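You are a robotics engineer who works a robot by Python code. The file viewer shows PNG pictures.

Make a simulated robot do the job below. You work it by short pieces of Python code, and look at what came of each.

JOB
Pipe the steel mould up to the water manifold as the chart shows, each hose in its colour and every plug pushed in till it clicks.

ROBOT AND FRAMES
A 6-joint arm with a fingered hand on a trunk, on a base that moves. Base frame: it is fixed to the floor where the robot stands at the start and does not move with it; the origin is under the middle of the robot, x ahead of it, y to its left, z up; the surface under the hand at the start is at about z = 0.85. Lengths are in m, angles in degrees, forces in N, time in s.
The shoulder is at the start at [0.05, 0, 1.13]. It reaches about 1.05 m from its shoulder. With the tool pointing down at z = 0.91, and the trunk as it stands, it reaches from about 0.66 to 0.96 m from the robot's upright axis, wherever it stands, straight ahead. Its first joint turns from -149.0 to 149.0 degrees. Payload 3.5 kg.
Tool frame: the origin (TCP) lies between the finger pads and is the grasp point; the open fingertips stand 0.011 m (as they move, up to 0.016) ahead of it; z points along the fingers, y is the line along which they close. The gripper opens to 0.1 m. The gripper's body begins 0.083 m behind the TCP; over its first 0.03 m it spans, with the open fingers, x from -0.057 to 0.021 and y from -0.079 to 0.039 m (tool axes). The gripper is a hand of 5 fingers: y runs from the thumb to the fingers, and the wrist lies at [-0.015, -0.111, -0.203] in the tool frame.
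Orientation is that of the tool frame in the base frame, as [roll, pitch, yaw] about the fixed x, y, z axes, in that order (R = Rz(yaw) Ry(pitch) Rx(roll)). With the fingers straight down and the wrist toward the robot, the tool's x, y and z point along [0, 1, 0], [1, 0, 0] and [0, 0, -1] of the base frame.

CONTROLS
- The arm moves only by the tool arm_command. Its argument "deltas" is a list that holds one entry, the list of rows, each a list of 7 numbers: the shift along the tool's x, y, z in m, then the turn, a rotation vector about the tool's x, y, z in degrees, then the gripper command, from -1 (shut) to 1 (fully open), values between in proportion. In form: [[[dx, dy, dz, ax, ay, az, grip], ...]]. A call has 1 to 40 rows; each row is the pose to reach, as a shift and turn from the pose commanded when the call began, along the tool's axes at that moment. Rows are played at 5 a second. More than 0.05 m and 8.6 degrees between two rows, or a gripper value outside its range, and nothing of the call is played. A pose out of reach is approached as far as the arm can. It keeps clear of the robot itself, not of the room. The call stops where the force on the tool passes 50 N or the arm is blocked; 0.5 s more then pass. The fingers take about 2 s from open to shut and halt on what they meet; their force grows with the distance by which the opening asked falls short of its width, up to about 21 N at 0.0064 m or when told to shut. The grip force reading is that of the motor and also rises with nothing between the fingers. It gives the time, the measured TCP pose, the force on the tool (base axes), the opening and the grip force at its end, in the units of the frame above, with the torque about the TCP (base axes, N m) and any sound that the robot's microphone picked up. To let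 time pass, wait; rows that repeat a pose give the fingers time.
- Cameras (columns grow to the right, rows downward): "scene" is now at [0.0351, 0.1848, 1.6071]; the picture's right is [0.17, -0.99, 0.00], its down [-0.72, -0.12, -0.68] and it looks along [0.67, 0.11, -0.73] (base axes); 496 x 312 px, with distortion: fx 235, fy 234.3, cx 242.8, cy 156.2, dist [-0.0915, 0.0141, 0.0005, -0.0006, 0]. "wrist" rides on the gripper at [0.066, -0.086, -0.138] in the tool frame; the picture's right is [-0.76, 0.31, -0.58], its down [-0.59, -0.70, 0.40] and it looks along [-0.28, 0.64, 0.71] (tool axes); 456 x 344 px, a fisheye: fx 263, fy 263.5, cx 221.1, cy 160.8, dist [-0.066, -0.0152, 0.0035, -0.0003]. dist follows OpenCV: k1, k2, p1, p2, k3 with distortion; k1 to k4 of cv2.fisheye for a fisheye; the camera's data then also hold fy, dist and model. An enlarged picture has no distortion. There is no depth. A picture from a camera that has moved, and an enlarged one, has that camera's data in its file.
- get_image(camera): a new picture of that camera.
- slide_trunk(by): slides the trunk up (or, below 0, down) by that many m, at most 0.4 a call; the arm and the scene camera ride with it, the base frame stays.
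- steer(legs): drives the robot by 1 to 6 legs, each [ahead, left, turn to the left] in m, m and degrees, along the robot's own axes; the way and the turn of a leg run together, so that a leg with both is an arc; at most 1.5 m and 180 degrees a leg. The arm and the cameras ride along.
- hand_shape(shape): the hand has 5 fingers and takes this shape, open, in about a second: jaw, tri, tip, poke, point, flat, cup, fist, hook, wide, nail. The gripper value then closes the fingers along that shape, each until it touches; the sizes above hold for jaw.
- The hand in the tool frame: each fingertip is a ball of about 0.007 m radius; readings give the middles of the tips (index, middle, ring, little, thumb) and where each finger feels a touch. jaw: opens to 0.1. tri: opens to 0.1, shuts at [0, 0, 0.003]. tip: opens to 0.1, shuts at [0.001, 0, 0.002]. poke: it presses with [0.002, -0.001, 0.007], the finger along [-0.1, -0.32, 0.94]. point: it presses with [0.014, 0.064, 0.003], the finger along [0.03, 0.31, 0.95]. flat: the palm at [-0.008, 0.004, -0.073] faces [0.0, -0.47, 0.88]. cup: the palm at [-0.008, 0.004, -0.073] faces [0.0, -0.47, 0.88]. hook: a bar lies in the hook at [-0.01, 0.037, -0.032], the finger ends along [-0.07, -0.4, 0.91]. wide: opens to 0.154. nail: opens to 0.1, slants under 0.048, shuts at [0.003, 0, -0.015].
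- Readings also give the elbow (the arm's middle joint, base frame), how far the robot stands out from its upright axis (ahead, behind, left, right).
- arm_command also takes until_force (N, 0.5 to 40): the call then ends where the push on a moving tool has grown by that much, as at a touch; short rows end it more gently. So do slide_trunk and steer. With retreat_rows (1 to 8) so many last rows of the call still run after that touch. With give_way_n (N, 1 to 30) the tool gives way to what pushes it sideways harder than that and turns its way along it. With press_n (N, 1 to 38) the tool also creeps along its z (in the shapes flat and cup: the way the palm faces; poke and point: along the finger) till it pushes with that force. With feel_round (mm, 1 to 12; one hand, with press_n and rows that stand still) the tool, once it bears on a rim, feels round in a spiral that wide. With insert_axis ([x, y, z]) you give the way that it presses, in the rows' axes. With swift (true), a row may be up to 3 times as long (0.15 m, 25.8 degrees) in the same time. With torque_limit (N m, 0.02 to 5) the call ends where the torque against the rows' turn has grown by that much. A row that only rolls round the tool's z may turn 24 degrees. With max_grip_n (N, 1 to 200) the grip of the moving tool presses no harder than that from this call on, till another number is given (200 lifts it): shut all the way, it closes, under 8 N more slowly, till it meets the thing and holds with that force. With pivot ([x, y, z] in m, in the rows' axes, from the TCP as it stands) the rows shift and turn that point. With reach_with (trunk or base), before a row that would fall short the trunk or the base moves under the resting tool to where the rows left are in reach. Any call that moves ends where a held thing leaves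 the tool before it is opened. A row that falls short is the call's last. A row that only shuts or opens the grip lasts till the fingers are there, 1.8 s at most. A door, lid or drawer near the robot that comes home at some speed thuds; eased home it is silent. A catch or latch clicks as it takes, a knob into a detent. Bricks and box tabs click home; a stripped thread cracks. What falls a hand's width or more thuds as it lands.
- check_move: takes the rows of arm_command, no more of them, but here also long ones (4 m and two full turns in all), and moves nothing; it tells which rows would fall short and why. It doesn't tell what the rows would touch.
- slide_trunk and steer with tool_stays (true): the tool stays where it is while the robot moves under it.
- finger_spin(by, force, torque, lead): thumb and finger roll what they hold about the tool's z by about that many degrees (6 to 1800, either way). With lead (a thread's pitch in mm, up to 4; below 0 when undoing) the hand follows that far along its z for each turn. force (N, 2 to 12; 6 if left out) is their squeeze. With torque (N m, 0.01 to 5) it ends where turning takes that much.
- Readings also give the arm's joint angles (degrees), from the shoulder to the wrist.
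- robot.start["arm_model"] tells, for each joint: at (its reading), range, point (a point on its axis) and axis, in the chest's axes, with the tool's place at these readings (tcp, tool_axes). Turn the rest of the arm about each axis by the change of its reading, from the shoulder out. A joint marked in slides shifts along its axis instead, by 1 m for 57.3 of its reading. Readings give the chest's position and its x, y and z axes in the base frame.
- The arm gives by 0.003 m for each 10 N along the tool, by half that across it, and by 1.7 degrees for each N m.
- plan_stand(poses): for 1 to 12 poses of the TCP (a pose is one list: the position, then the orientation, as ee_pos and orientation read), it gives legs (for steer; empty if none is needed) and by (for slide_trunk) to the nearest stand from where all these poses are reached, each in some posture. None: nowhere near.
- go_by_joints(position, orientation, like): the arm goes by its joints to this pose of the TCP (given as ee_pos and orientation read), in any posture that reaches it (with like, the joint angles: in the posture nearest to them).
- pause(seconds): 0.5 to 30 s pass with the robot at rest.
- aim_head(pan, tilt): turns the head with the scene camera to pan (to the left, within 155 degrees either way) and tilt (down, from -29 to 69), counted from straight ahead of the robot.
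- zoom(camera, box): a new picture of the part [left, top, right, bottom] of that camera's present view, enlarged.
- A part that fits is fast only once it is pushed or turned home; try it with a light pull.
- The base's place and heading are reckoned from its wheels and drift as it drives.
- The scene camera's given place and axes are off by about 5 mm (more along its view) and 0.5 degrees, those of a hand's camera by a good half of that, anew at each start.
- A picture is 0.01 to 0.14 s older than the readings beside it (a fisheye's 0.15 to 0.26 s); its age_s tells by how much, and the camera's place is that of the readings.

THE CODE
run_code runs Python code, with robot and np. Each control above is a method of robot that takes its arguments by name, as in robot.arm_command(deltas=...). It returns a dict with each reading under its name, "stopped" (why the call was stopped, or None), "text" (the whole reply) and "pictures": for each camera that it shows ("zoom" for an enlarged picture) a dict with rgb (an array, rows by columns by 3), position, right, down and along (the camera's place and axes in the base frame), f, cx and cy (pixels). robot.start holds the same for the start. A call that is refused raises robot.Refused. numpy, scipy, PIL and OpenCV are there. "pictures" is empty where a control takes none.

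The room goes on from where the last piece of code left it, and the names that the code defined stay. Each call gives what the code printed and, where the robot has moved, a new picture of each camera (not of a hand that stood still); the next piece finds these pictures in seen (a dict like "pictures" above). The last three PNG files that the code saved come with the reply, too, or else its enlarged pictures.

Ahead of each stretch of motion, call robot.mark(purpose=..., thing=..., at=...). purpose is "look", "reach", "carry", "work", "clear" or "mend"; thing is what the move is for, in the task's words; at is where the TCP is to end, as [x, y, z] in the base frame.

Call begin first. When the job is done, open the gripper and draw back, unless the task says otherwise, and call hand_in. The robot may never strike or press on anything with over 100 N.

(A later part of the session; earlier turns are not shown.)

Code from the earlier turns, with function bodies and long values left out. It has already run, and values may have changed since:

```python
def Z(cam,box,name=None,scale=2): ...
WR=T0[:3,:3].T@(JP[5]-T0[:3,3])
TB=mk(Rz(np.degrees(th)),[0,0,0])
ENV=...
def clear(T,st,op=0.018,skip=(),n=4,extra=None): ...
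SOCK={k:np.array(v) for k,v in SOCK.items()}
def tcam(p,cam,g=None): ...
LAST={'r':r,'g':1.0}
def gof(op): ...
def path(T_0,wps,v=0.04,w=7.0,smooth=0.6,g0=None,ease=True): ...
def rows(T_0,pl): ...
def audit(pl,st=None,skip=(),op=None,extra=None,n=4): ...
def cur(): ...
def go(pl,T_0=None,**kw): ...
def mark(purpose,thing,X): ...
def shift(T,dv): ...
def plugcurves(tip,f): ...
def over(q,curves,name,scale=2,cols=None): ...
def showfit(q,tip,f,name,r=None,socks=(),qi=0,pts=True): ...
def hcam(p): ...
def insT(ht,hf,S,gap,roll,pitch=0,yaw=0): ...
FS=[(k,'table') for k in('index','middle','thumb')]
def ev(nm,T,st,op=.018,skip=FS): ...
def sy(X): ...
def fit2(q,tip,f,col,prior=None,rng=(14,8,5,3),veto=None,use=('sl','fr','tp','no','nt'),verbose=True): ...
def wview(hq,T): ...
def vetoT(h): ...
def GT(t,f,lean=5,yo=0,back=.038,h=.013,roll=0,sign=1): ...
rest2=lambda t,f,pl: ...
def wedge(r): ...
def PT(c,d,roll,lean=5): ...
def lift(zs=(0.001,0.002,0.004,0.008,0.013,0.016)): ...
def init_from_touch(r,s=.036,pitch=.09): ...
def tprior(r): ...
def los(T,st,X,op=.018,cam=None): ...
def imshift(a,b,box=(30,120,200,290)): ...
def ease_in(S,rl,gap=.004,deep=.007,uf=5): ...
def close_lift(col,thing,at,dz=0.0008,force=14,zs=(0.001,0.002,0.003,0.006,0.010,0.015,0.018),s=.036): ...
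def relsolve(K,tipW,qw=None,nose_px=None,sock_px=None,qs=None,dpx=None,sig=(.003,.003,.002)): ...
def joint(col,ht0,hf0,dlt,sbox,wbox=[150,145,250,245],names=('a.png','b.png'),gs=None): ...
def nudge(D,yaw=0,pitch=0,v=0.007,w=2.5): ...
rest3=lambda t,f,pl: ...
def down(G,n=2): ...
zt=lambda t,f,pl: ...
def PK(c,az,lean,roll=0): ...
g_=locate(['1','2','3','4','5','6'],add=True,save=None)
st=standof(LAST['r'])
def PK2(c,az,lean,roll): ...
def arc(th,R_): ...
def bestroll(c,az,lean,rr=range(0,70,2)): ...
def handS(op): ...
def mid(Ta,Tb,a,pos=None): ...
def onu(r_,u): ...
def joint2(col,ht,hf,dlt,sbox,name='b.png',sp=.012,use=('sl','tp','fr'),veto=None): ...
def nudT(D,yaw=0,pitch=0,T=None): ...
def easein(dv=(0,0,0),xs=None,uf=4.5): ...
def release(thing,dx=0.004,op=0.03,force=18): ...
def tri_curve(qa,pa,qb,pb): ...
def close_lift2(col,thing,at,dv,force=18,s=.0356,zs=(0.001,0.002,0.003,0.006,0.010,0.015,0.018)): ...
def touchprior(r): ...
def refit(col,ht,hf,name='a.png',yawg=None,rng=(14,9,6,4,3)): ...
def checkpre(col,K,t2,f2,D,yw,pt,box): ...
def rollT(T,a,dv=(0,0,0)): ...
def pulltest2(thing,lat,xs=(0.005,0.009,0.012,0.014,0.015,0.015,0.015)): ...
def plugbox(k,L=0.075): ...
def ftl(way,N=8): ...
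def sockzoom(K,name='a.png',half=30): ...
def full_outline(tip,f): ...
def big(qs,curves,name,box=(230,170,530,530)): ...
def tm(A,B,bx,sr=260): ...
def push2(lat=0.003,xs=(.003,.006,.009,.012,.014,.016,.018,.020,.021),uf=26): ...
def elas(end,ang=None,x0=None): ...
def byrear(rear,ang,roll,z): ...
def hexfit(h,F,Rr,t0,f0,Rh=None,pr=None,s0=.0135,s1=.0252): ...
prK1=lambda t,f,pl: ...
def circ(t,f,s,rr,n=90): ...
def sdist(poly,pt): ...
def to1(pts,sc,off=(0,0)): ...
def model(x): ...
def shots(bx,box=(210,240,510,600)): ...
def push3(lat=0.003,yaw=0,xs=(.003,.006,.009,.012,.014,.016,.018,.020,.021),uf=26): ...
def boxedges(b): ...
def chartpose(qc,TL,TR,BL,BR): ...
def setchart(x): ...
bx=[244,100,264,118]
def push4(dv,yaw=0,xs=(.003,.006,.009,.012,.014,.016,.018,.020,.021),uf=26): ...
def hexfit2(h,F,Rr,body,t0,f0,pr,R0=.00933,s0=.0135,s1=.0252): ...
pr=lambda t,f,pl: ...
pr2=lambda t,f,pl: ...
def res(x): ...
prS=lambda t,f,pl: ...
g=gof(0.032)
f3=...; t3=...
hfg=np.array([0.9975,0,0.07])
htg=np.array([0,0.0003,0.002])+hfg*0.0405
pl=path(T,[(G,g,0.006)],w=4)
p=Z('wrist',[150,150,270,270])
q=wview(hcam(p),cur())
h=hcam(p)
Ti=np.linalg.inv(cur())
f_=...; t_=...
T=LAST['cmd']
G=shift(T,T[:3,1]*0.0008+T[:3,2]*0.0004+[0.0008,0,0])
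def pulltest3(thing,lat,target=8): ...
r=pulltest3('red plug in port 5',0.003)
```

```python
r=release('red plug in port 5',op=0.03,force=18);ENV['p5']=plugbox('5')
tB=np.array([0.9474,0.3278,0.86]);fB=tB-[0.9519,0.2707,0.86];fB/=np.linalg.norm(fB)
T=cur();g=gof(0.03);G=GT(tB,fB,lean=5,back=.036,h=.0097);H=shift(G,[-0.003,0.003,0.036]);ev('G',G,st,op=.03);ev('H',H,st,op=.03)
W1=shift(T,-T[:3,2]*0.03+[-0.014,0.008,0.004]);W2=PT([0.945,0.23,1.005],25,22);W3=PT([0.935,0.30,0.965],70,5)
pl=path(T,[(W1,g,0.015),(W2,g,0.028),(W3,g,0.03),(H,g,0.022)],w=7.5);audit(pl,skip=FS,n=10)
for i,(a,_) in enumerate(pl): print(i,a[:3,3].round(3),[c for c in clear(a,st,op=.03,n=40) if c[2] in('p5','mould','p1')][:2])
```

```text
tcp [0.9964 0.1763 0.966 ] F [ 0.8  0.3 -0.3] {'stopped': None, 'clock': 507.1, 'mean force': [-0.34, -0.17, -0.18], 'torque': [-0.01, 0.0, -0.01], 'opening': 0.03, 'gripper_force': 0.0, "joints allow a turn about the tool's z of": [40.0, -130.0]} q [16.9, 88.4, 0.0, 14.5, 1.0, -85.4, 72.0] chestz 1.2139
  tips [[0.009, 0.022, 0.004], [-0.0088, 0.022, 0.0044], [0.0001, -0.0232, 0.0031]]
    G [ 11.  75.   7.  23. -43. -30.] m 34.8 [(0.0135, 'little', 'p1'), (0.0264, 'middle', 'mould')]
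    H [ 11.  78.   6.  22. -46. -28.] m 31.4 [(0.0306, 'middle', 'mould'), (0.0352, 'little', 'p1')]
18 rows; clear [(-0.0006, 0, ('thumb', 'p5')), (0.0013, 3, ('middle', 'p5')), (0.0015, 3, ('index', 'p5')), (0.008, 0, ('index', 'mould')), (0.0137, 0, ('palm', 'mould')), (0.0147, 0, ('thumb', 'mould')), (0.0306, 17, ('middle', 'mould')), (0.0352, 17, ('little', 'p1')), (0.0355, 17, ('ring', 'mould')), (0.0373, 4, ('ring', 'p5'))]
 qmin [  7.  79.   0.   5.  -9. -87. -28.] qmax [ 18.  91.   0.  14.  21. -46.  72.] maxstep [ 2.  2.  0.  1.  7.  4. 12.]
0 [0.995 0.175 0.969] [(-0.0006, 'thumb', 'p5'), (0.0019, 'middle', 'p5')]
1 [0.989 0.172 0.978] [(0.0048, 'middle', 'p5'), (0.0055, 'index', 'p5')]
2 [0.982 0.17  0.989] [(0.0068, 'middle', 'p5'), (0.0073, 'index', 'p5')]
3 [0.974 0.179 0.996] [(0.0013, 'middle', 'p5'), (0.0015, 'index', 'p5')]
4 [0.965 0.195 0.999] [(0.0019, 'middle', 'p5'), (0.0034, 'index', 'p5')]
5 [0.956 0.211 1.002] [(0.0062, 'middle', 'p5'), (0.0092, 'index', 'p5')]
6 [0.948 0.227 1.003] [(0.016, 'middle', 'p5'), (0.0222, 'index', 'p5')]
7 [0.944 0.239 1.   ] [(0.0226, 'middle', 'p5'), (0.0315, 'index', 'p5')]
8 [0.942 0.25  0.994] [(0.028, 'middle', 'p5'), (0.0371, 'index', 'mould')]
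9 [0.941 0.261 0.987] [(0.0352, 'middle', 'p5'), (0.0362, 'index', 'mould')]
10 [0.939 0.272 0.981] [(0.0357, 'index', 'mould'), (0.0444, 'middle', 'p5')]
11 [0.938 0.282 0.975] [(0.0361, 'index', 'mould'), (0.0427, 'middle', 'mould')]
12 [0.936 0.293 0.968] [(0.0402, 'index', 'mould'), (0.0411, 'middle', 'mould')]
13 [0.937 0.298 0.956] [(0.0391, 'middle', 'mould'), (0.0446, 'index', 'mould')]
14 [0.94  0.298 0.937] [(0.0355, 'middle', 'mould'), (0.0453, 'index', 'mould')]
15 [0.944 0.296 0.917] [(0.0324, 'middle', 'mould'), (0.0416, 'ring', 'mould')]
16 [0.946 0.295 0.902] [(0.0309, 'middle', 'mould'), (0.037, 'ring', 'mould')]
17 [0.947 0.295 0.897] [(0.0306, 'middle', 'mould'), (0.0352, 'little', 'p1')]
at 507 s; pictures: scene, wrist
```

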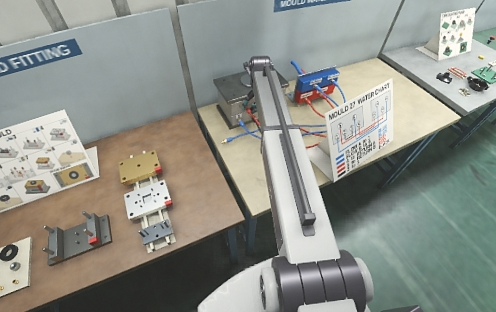

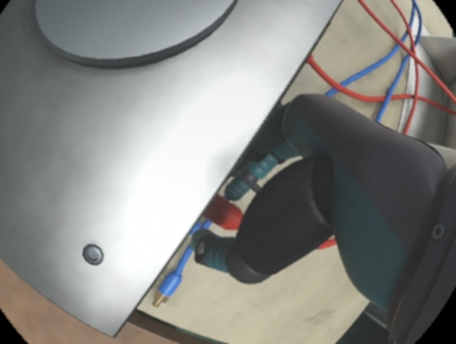

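```python
W1=shift(T,-T[:3,2]*0.04+[-0.014,0.012,0.008]);W2=PT([0.945,0.225,1.015],25,22);W3=PT([0.935,0.30,0.968],70,5)
pl=path(T,[(W1,g,0.016),(W2,g,0.028),(W3,g,0.03),(H,g,0.022)],w=7.5);print([clear(a,st,op=.03,n=1)[0][0] for a,_ in pl])
mark('reach','blue hose plug for port 6',G[:3,3]);r=go(pl)
p=Z('wrist',[120,130,280,290]);q=wview(hcam(p),cur());tB,fB=fit2(q,tB,fB,'blue',prior=rest2,rng=(30,20,12,6,3));showfit(q,tB,fB,'a.png')
ps=Z('scene',[255,85,355,175],'b.png');qs=tcam(ps,'s',g_)
pz=Z('wrist',[270,170,456,344],'c.png');qz=wview(hcam(pz),cur())
```

```text
[-0.0003, 0.0046, 0.0085, 0.0126, 0.0115, 0.0141, 0.0175, 0.0227, 0.0274, 0.0321, 0.036, 0.0357, 0.0362, 0.0406, 0.0389, 0.0353, 0.0323, 0.0309, 0.0306]
tcp [0.9457 0.2952 0.8964] F [ 0.6  0.2 -0.3] {'stopped': None, 'clock': 511.3, 'torque': [0.02, 0.0, 0.02], 'opening': 0.0298, 'gripper_force': 0.1, "joints allow a turn about the tool's z of": [160.0, -130.0]} q [11.3, 78.5, 0.0, 6.2, 21.6, -46.0, -28.1] chestz 1.2139
  tips [[0.009, 0.022, 0.004], [-0.0088, 0.022, 0.0044], [0.0001, -0.0232, 0.0031]]
edges 80 rms 1.58 prior [-0.5  1.5] tip [0.9515 0.3312 0.8601] dir [-0.0438  0.999   0.0001] ctr [0.9532 0.2932 0.8601]
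at 511 s; pictures: scene, wrist, a.png, b.png, c.png
```

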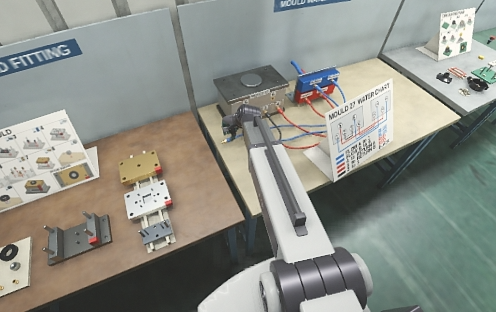

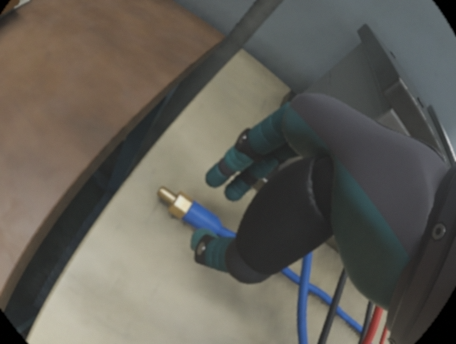

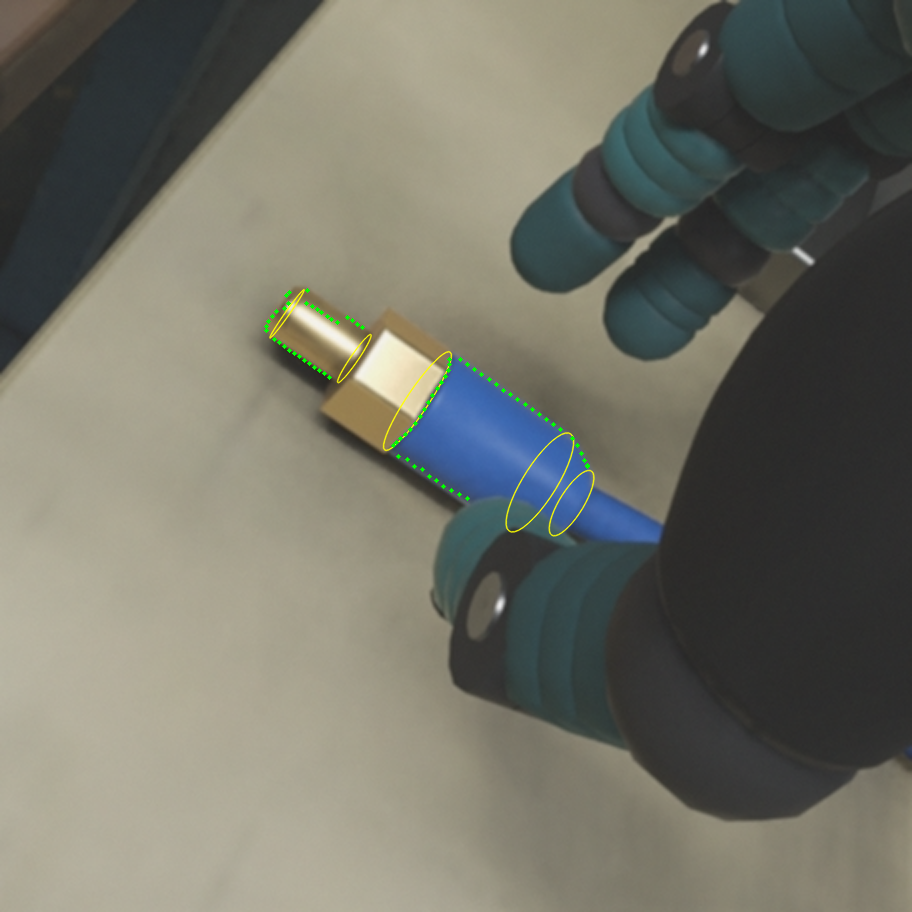

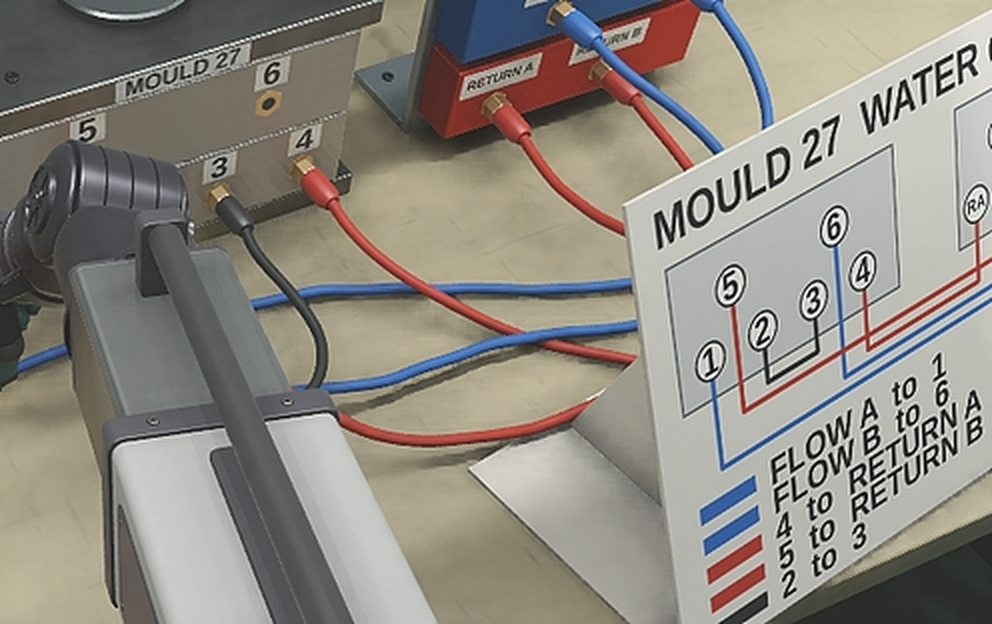

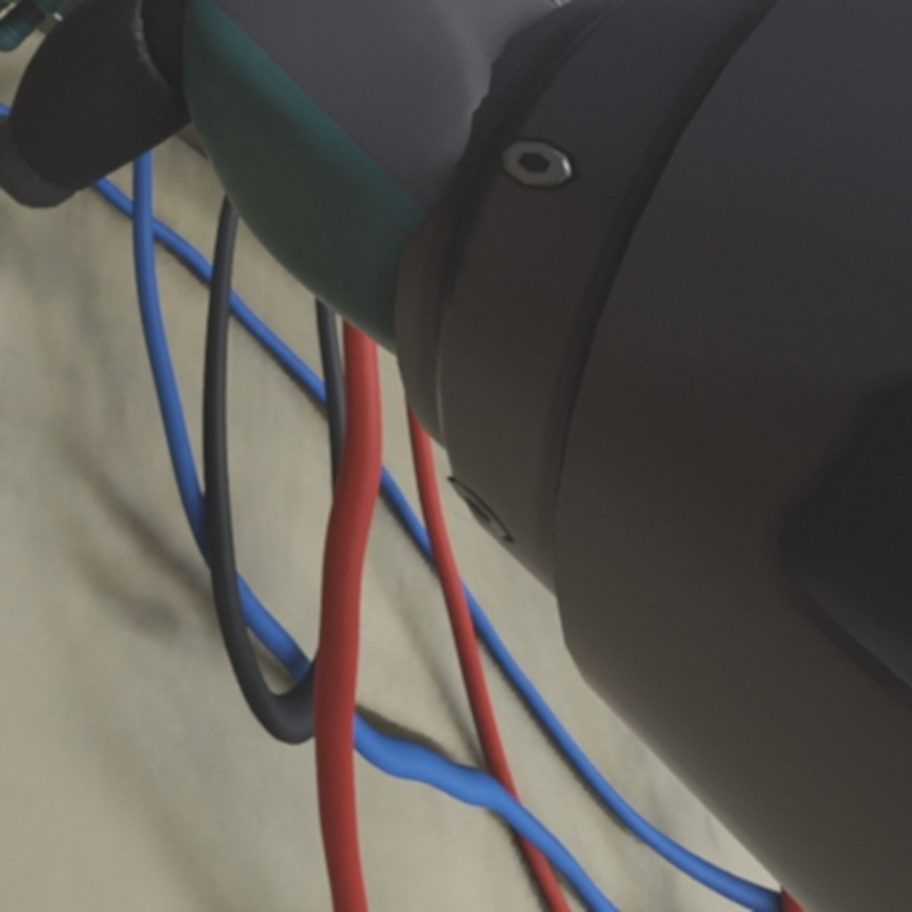

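```python
import inspect
print(st, ENV.keys() if isinstance(ENV,dict) else type(ENV))
r=robot.get_image(camera='scene'); r2=robot.get_image(camera='wrist')
from PIL import Image
Image.fromarray(r['pictures']['scene']['rgb']).resize((1488,936),Image.LANCZOS).save('/tmp/a.png')
Image.fromarray(r2['pictures']['wrist']['rgb']).resize((912,688),Image.LANCZOS).save('/tmp/b.png')
print(r['text'])
```

```text
(np.float64(0.2296274195432627), np.float64(0.404949145344324), np.float64(-3.502152936939614), np.float64(1.2154)) dict_keys(['table', 'wall', 'mould', 'ring', 'man', 'plate', 'pipes', 'chart', 'foot', 'leftstuff', 'rightstuff', 'prop0', 'prop1', 'p1', 'p4', 'p3', 'p2', 'p5'])
taken
at 511 s; pictures: a.png, b.png
```

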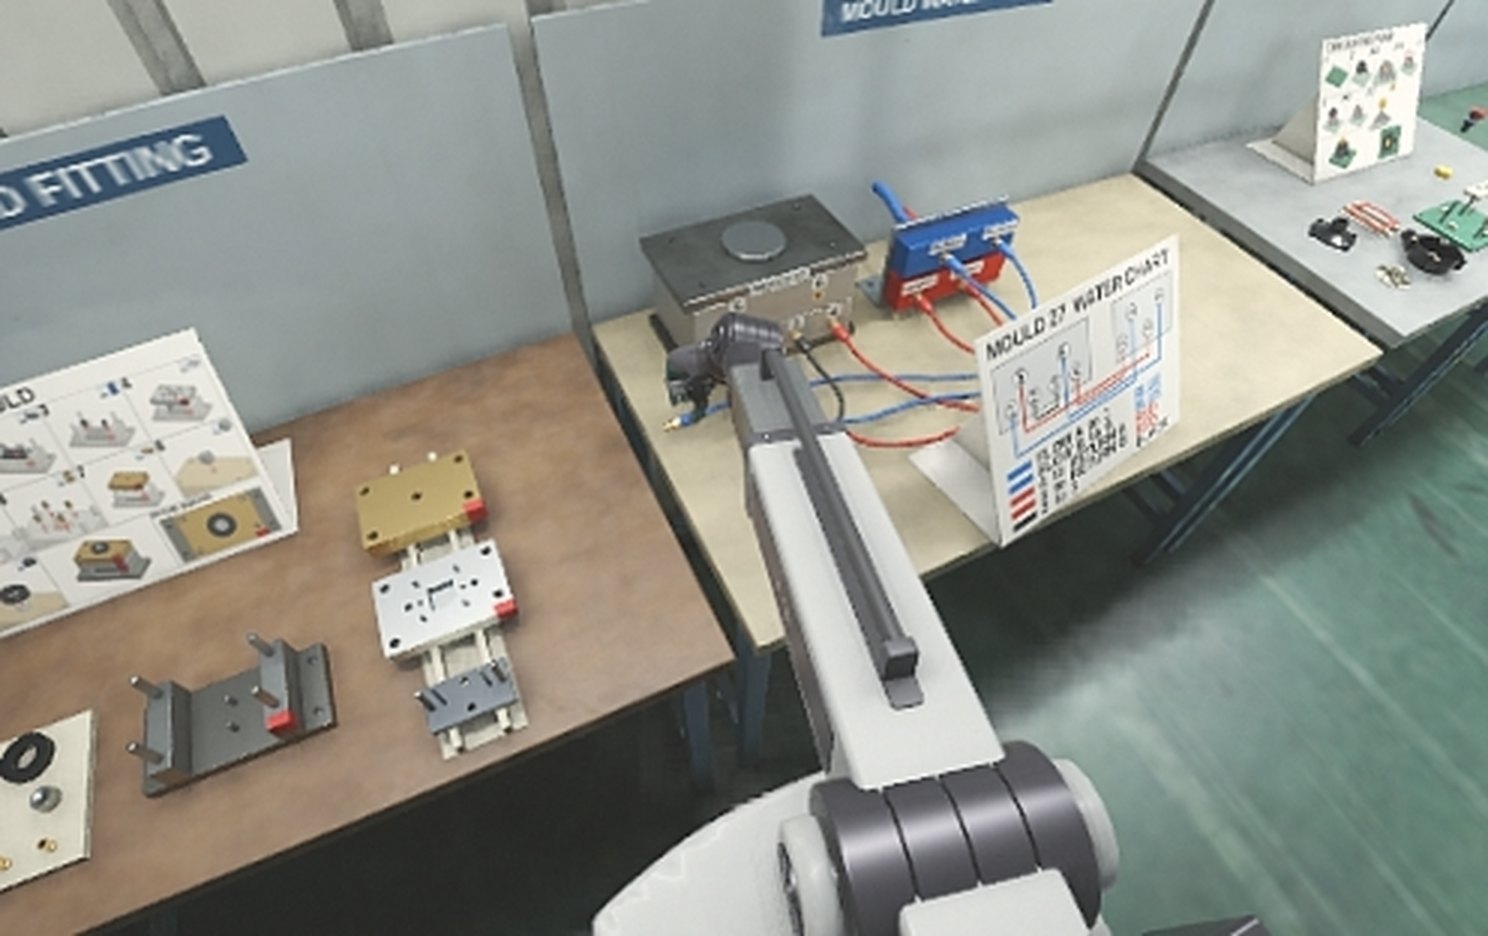

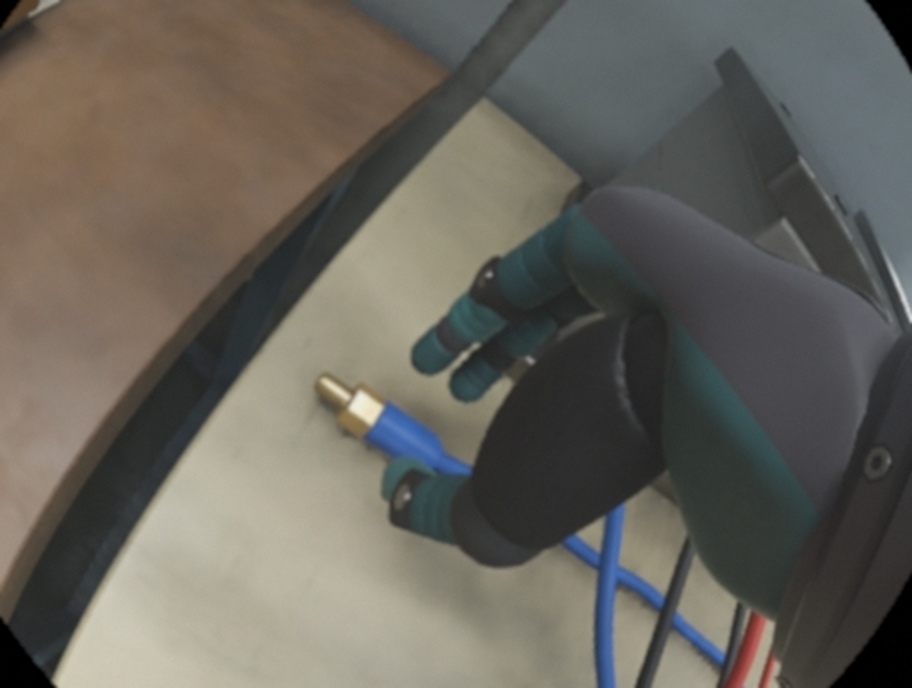

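```python
print(ENV); print(SOCK); print(FS)
a=Z('scene',[215,60,375,170],'a.png')
```

```text
{'table': (array([[1., 0., 0.],
       [0., 1., 0.],
       [0., 0., 1.]]), array([ 0.9095, -0.2   ,  0.8253]), array([0.3345, 1.8   , 0.0252])), 'wall': (array([[1., 0., 0.],
       [0., 1., 0.],
       [0., 0., 1.]]), array([1.272, 0.   , 0.85 ]), array([0.028, 2.   , 0.85 ])), 'mould': (array([[1., 0., 0.],
       [0., 1., 0.],
       [0., 0., 1.]]), array([1.1107, 0.1091, 0.937 ]), array([0.0893, 0.155 , 0.091 ])), 'ring': (array([[1., 0., 0.],
       [0., 1., 0.],
       [0., 0., 1.]]), array([1.1125, 0.1105, 1.02  ]), array([0.0525, 0.0525, 0.02  ])), 'man': (array([[1., 0., 0.],
       [0., 1., 0.],
       [0., 0., 1.]]), array([ 1.0427, -0.2407,  0.942 ]), array([0.0223, 0.114 , 0.064 ])), 'plate': (array([[1., 0., 0.],
       [0., 1., 0.],
       [0., 0., 1.]]), array([ 1.0705, -0.2407,  0.933 ]), array([0.0075, 0.119 , 0.087 ])), 'pipes': (array([[1., 0., 0.],
       [0., 1., 0.],
       [0., 0., 1.]]), array([ 1.157, -0.24 ,  0.95 ]), array([0.087, 0.06 , 0.06 ])), 'chart': (array([[ 0.8618, -0.1455,  0.486 ],
       [ 0.1267,  0.9894,  0.0715],
       [-0.4912,  0.    ,  0.8711]]), array([ 0.6714, -0.2006,  0.983 ]), array([0.003 , 0.2109, 0.1535])), 'foot': (array([[ 0.9894, -0.1455,  0.    ],
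       [ 0.1455,  0.9894,  0.    ],
       [ 0.    ,  0.    ,  1.    ]]), array([ 0.6912, -0.1976,  0.85  ]), array([0.096 , 0.2099, 0.004 ])), 'leftstuff': (array([[1., 0., 0.],
       [0., 1., 0.],
       [0., 0., 1.]]), array([0.875, 0.875, 0.903]), array([0.225, 0.325, 0.057])), 'rightstuff': (array([[1., 0., 0.],
       [0., 1., 0.],
       [0., 0., 1.]]), array([ 0.922, -1.4  ,  0.998]), array([0.322, 0.4  , 0.152])), 'prop0': (array([[ 0.9458, -0.1455, -0.2903],
       [ 0.1391,  0.9894, -0.0427],
       [ 0.2934,  0.    ,  0.956 ]]), array([ 0.6997, -0.0741,  0.9462]), array([0.03 , 0.004, 0.106])), 'prop1': (array([[ 0.9458, -0.1455, -0.2903],
       [ 0.1391,  0.9894, -0.0427],
       [ 0.2934,  0.    ,  0.956 ]]), array([ 0.7349, -0.3135,  0.9462]), array([0.03 , 0.004, 0.106])), 'p1': (array([[1., 0., 0.],
       [0., 1., 0.],
       [0., 0., 1.]]), array([0.9819, 0.2138, 0.8953]), array([0.0375, 0.0095, 0.0095])), 'p4': (array([[1., 0., 0.],
       [0., 1., 0.],
       [0., 0., 1.]]), array([0.9818, 0.0041, 0.8953]), array([0.0375, 0.0095, 0.0095])), 'p3': (array([[1., 0., 0.],
       [0., 1., 0.],
       [0., 0., 1.]]), array([0.9819, 0.074 , 0.8952]), array([0.0375, 0.0095, 0.0095])), 'p2': (array([[1., 0., 0.],
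       [0., 1., 0.],
       [0., 0., 1.]]), array([0.9818, 0.1439, 0.8952]), array([0.0375, 0.0095, 0.0095])), 'p5': (array([[1., 0., 0.],
       [0., 1., 0.],
       [0., 0., 1.]]), array([0.982 , 0.1789, 0.965 ]), array([0.0375, 0.0095, 0.0095]))}
{'1': array([1.0194, 0.2138, 0.8953]), '2': array([1.0193, 0.1439, 0.8952]), '3': array([1.0194, 0.074 , 0.8952]), '4': array([1.0193, 0.0041, 0.8953]), '5': array([1.0195, 0.1789, 0.965 ]), '6': array([1.0196, 0.0392, 0.965 ]), 'RA': array([ 1.0194, -0.1657,  0.8953]), 'RB': array([ 1.0193, -0.2655,  0.8953]), 'FA': array([ 1.0195, -0.2055,  0.965 ]), 'FB': array([ 1.0194, -0.3153,  0.9648])}
[('index', 'table'), ('middle', 'table'), ('thumb', 'table')]
at 511 s; pictures: a.png
```

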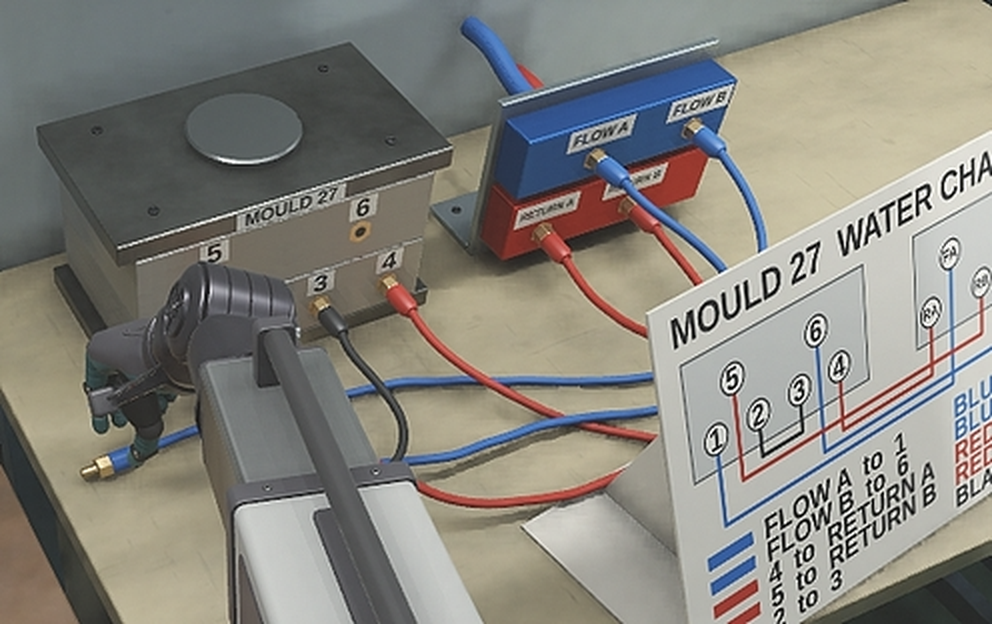

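```python
G=GT(tB,fB,lean=5,back=.036,h=.0097)
print(cur()[:3,3],G[:3,3],LAST['g'])
mark('reach','blue hose plug (FLOW B hose)',G[:3,3])
r=down(G)
p=Z('wrist',[140,140,260,260],'a.png')
T=cur();Ti=np.linalg.inv(T);t_=Ti[:3,:3]@tB+Ti[:3,3];f_=Ti[:3,:3]@np.r_[fB[:2],0];print('in tool',t_,f_)
over(hcam(p),plugcurves(t_,f_),'a.png')
```

```text
[0.9457 0.2952 0.8964] [0.9531 0.2952 0.8607] -0.4
8 rows; clear [(0.0159, 5, ('little', 'p1')), (0.0254, 3, ('middle', 'mould'))]
 qmin [ 11.  75.   0.   6.  21. -46. -28.] qmax [ 11.  78.   0.   7.  22. -42. -26.] maxstep [0. 1. 0. 0. 0. 1. 1.]
tcp [0.9524 0.295  0.8623] F [ 0.2 -0.9  4.5] {'stopped': None, 'clock': 512.9, 'mean force': [1.0, -0.83, 4.24], 'torque': [-0.08, -0.1, -0.04], 'opening': 0.0299, 'gripper_force': 0.1, 'touch': [None, [-0.0137, 0.0243, 0.0119], None, None, None], "joints allow a turn about the tool's z of": [170.0, -140.0]} q [10.7, 75.3, 0.0, 6.9, 21.2, -42.1, -26.6] chestz 1.214
  tips [[0.009, 0.022, 0.004], [-0.0088, 0.022, 0.0044], [0.0001, -0.0232, 0.0031]]
  touch-tip mm [None, [-4.9, 2.3, 7.5], None]
in tool [0.0359 0.0007 0.0053] [0.9962 0.0006 0.0872]
at 513 s; pictures: scene, wrist, a.png
```

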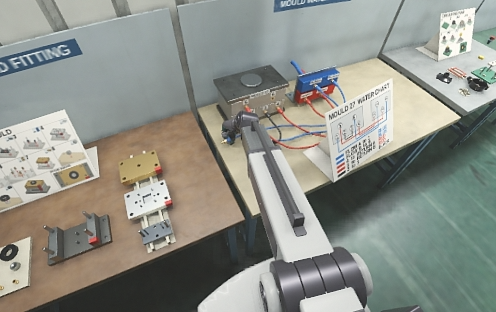

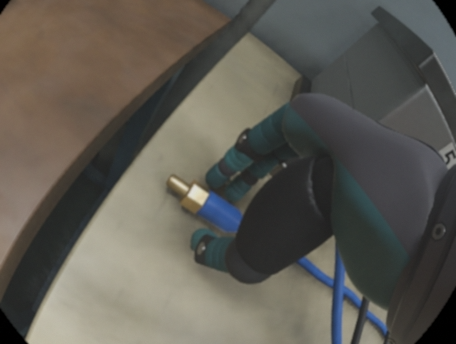

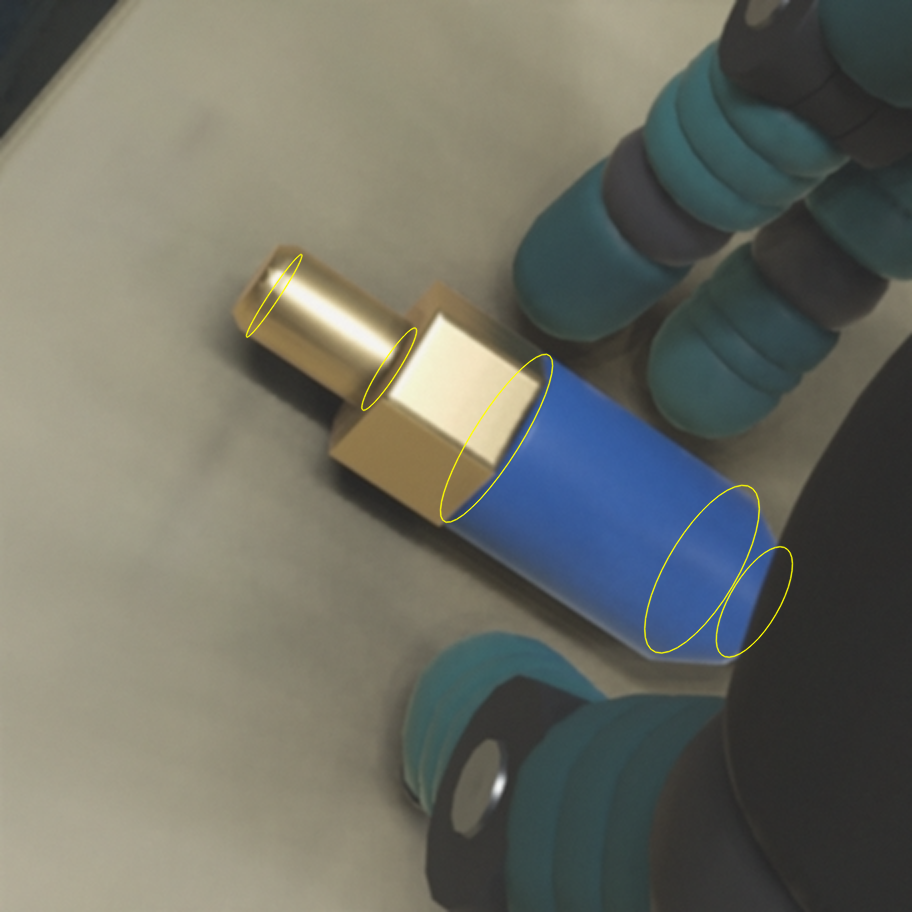

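```python
r,ht,hf=close_lift2('blue','blue hose plug to mould port 6',SOCK['6']-[0.064,0,0],[0,0,0],s=0.0359)[:3]
print(ht,hf)
```

```text
tcp [0.953  0.2959 0.8621] F [0.6 0.3 2.9] {'stopped': None, 'clock': 514.8, 'mean force': [1.19, 0.12, 4.16], 'torque': [-0.04, -0.05, 0.01], 'opening': 0.0133, 'gripper_force': 17.8, 'touch': [[0.0092, 0.0079, 0.0042], [-0.0101, 0.0094, 0.0052], None, None, [0.0005, -0.009, 0.0038]], "joints allow a turn about the tool's z of": [170.0, -140.0]} q [10.7, 75.3, 0.0, 6.9, 21.2, -42.2, -26.7] chestz 1.2139
  tips [[0.0094, 0.014, 0.003], [-0.0104, 0.013, 0.0026], [-0.0006, -0.0133, 0.0036]]
  touch-tip mm [[-0.2, -6.1, 1.2], [0.3, -3.6, 2.6], [1.1, 4.3, 0.2]]
tcp [0.952  0.2948 0.8785] F [ 0.2 -0.4 -0.5] {'stopped': None, 'clock': 516.7, 'torque': [-0.02, 0.04, 0.0], 'opening': 0.0124, 'gripper_force': 18.7, 'touch': [[0.0095, 0.008, 0.0037], [-0.0098, 0.0078, 0.0032], None, None, [-0.0009, -0.009, 0.0019]], "joints allow a turn about the tool's z of": [160.0, -140.0]} q [10.7, 76.9, 0.0, 6.7, 20.5, -43.7, -25.8] chestz 1.2139
  tips [[0.0094, 0.014, 0.003], [-0.0096, 0.0133, 0.0042], [-0.0004, -0.0137, 0.0024]]
  touch-tip mm [[0.1, -6.0, 0.7], [-0.2, -5.5, -1.0], [-0.5, 4.7, -0.5]]
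edges 67 rms 0.62 prior [0.4] tip [0.0362 0.0005 0.0048] dir [0.9939 0.0436 0.1012] ctr [-0.0015 -0.0011  0.001 ]
[0.0362 0.0005 0.0048] [0.9939 0.0436 0.1012]
at 517 s; pictures: scene, wrist, a.png
```

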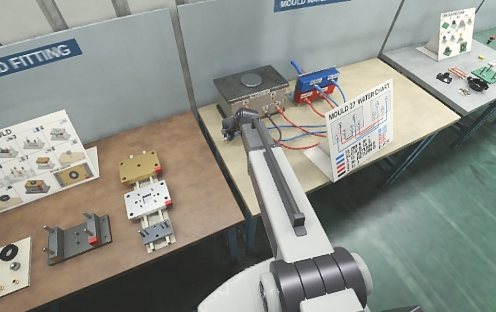

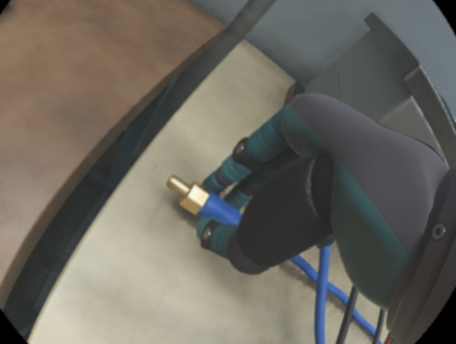

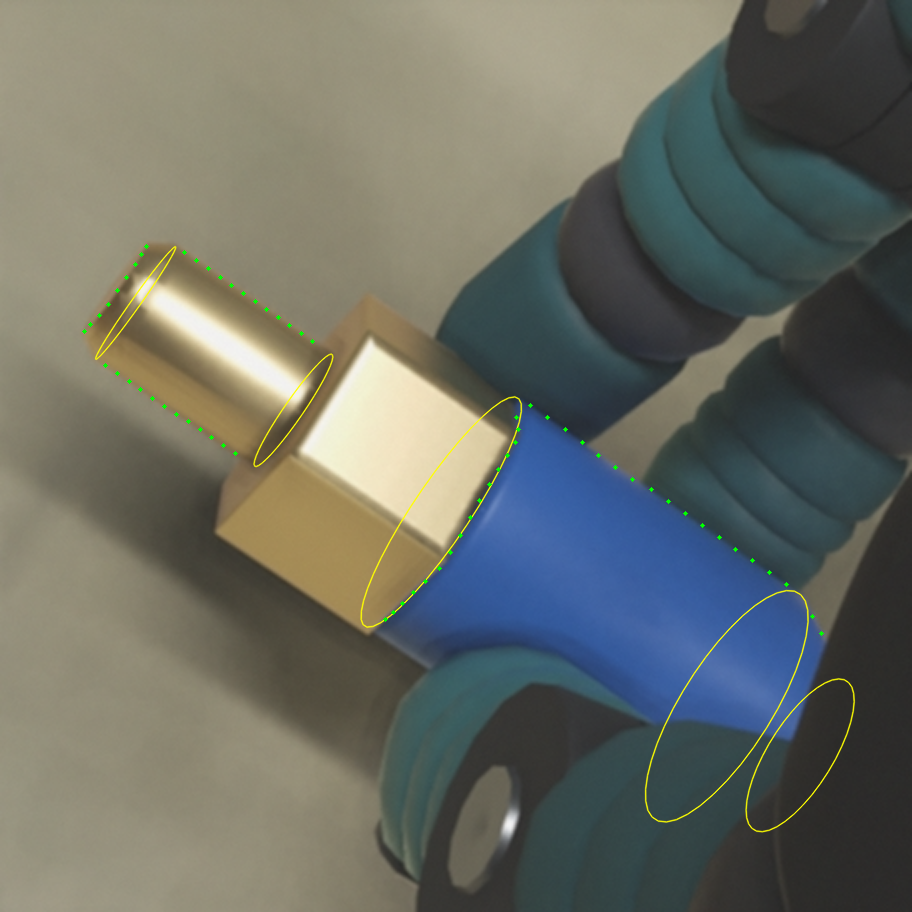

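```python
T=cur();print('rear',T[:3,:3]@(ht-hf*.055)+T[:3,3],T[:3,:3]@hf)
W=[byrear((0.88,0.272),99,10,0.876),byrear((0.80,0.25),106,23,0.876),byrear((0.74,0.205),106,27,0.878)]
for i,w in enumerate(W): ev(str(i),w,st);print(w[:3,3],np.linalg.norm((w[:3,3]+w[:3,:3]@WR)[:2]-np.array(st[:2])))
pl=path(T,[(w,-1.0) for w in W],v=0.016,w=4)
audit(pl,skip=FS)
print(robot.check_move(deltas=[rows(T,pl)])['text'])
```

```text
rear [0.951  0.2763 0.8776] [ 0.0006  0.9999 -0.0124]
    0 [ 13.  78.   5.  20. -57. -34.] m 25.7 [(0.0358, 'little', 'p1'), (0.0437, 'ring', 'p1')]
[0.8783 0.2904 0.8769] 0.6059321084327968
    1 [ 16.  78.   4.  14. -71. -38.] m 19.3 [(0.0406, 'ring', 'table'), (0.0516, 'little', 'table')]
[0.7963 0.2681 0.8766] 0.5850460893051954
    2 [ 22.  78.   2.  12. -75. -43.] m 11.9 [(0.0405, 'ring', 'table'), (0.0513, 'little', 'table')]
[0.7363 0.2232 0.8785] 0.5576808861606215
17 rows; clear [(0.0201, 2, ('little', 'p1')), (0.0314, 2, ('ring', 'p1')), (0.0324, 0, ('middle', 'mould')), (0.0349, 0, ('ring', 'mould'))]
 qmin [ 11.  77.   0.   2.  12. -75. -43.] qmax [ 22.  78.   0.   7.  21. -44. -26.] maxstep [1. 0. 0. 0. 1. 3. 2.]
every row is in reach
fingertips at the last pose, as now bent (base frame): [[0.734, 0.289, 0.871], [0.74, 0.271, 0.869], [0.745, 0.251, 0.935], [0.753, 0.243, 0.939], [0.716, 0.27, 0.884]]
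at 517 s; pictures: scene, wrist
```

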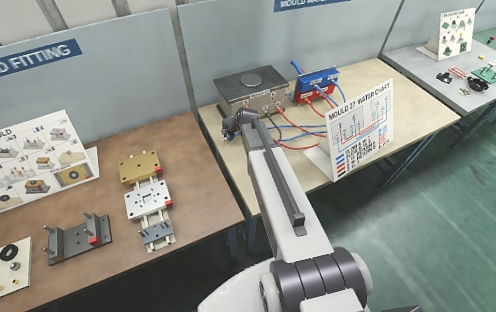

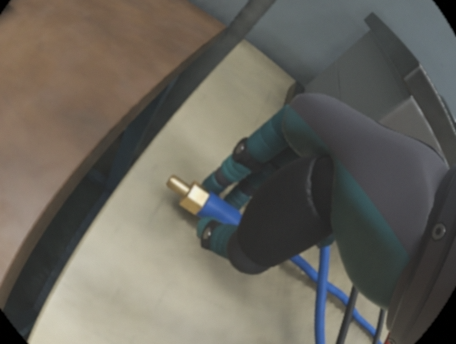

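```python
r=go(pl,until_force=5,max_grip_n=200);wedge(r)
a=Z('scene',[215,60,375,170],'a.png')
Image.fromarray(robot.get_image(camera='wrist')['pictures']['wrist']['rgb']).resize((912,688),Image.LANCZOS).save('b.png')
```

```text
tcp [0.736  0.2234 0.8797] F [ 0.7  0.5 -0.8] {'stopped': None, 'clock': 526.5, 'torque': [0.01, -0.02, 0.03], 'opening': 0.0095, 'gripper_force': 21.2, 'touch': [[0.0086, 0.0078, 0.0041], [-0.0083, 0.0082, 0.0037], None, None, [0.0007, -0.0104, 0.0037]], "joints allow a turn about the tool's z of": [140.0, -20.0]} q [21.6, 78.2, 0.0, 2.4, 11.4, -75.0, -42.7] chestz 1.2143
  tips [[0.0084, 0.012, 0.0032], [-0.0074, 0.0115, 0.004], [0.0004, -0.0146, 0.003]]
  touch-tip mm [[0.2, -4.2, 0.9], [-0.9, -3.3, -0.3], [0.3, 4.2, 0.7]]
at 527 s; pictures: scene, wrist, a.png, b.png
```

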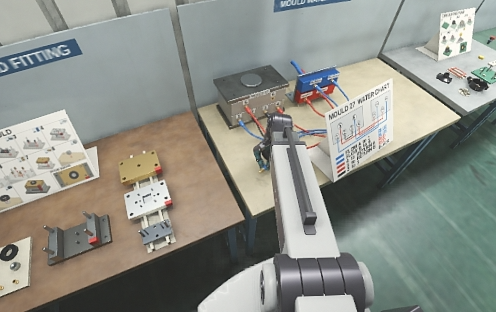

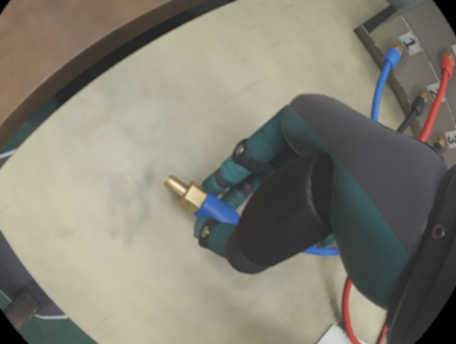

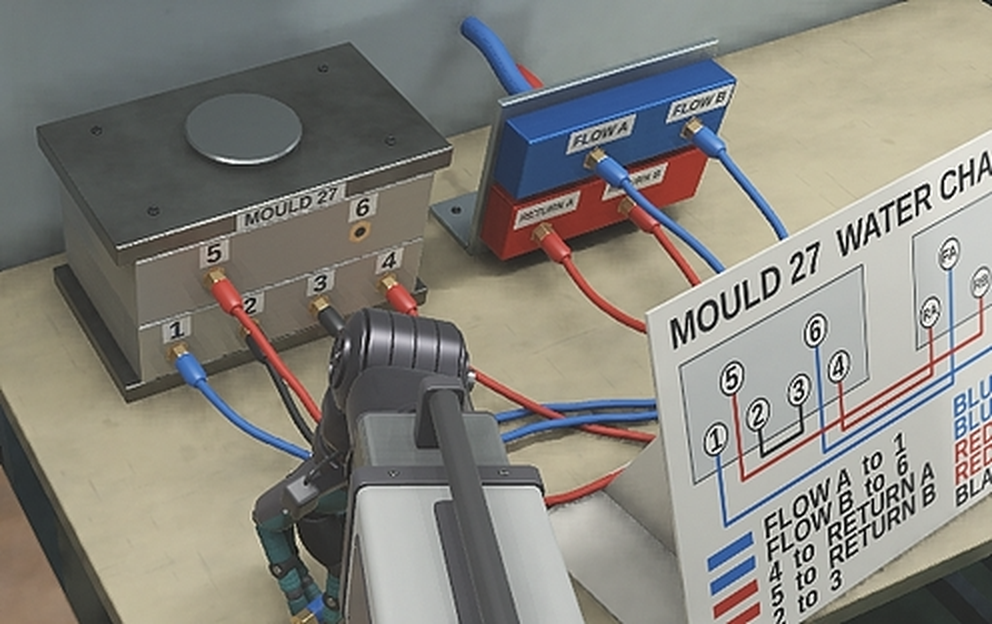

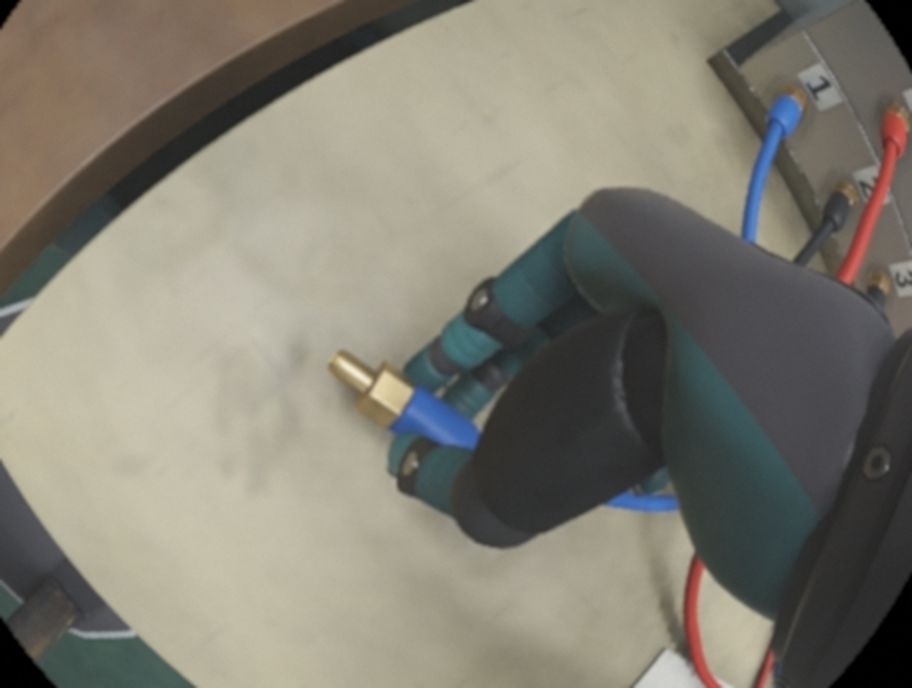

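```python
a=Z('scene',[245,105,325,165],'a.png');qa=tcam(a,'s',g_)
b=Z('wrist',[280,200,420,340],'b.png');qb=wview(hcam(b),cur())
c=Z('wrist',[340,20,456,170],'c.png');qc_=wview(hcam(c),cur())
print(a['rgb'].shape,b['rgb'].shape,qb['position'])
```

```text
(312, 496, 3) (456, 456, 3) [0.7111 0.2647 1.0416]
at 527 s; pictures: a.png, b.png, c.png
```

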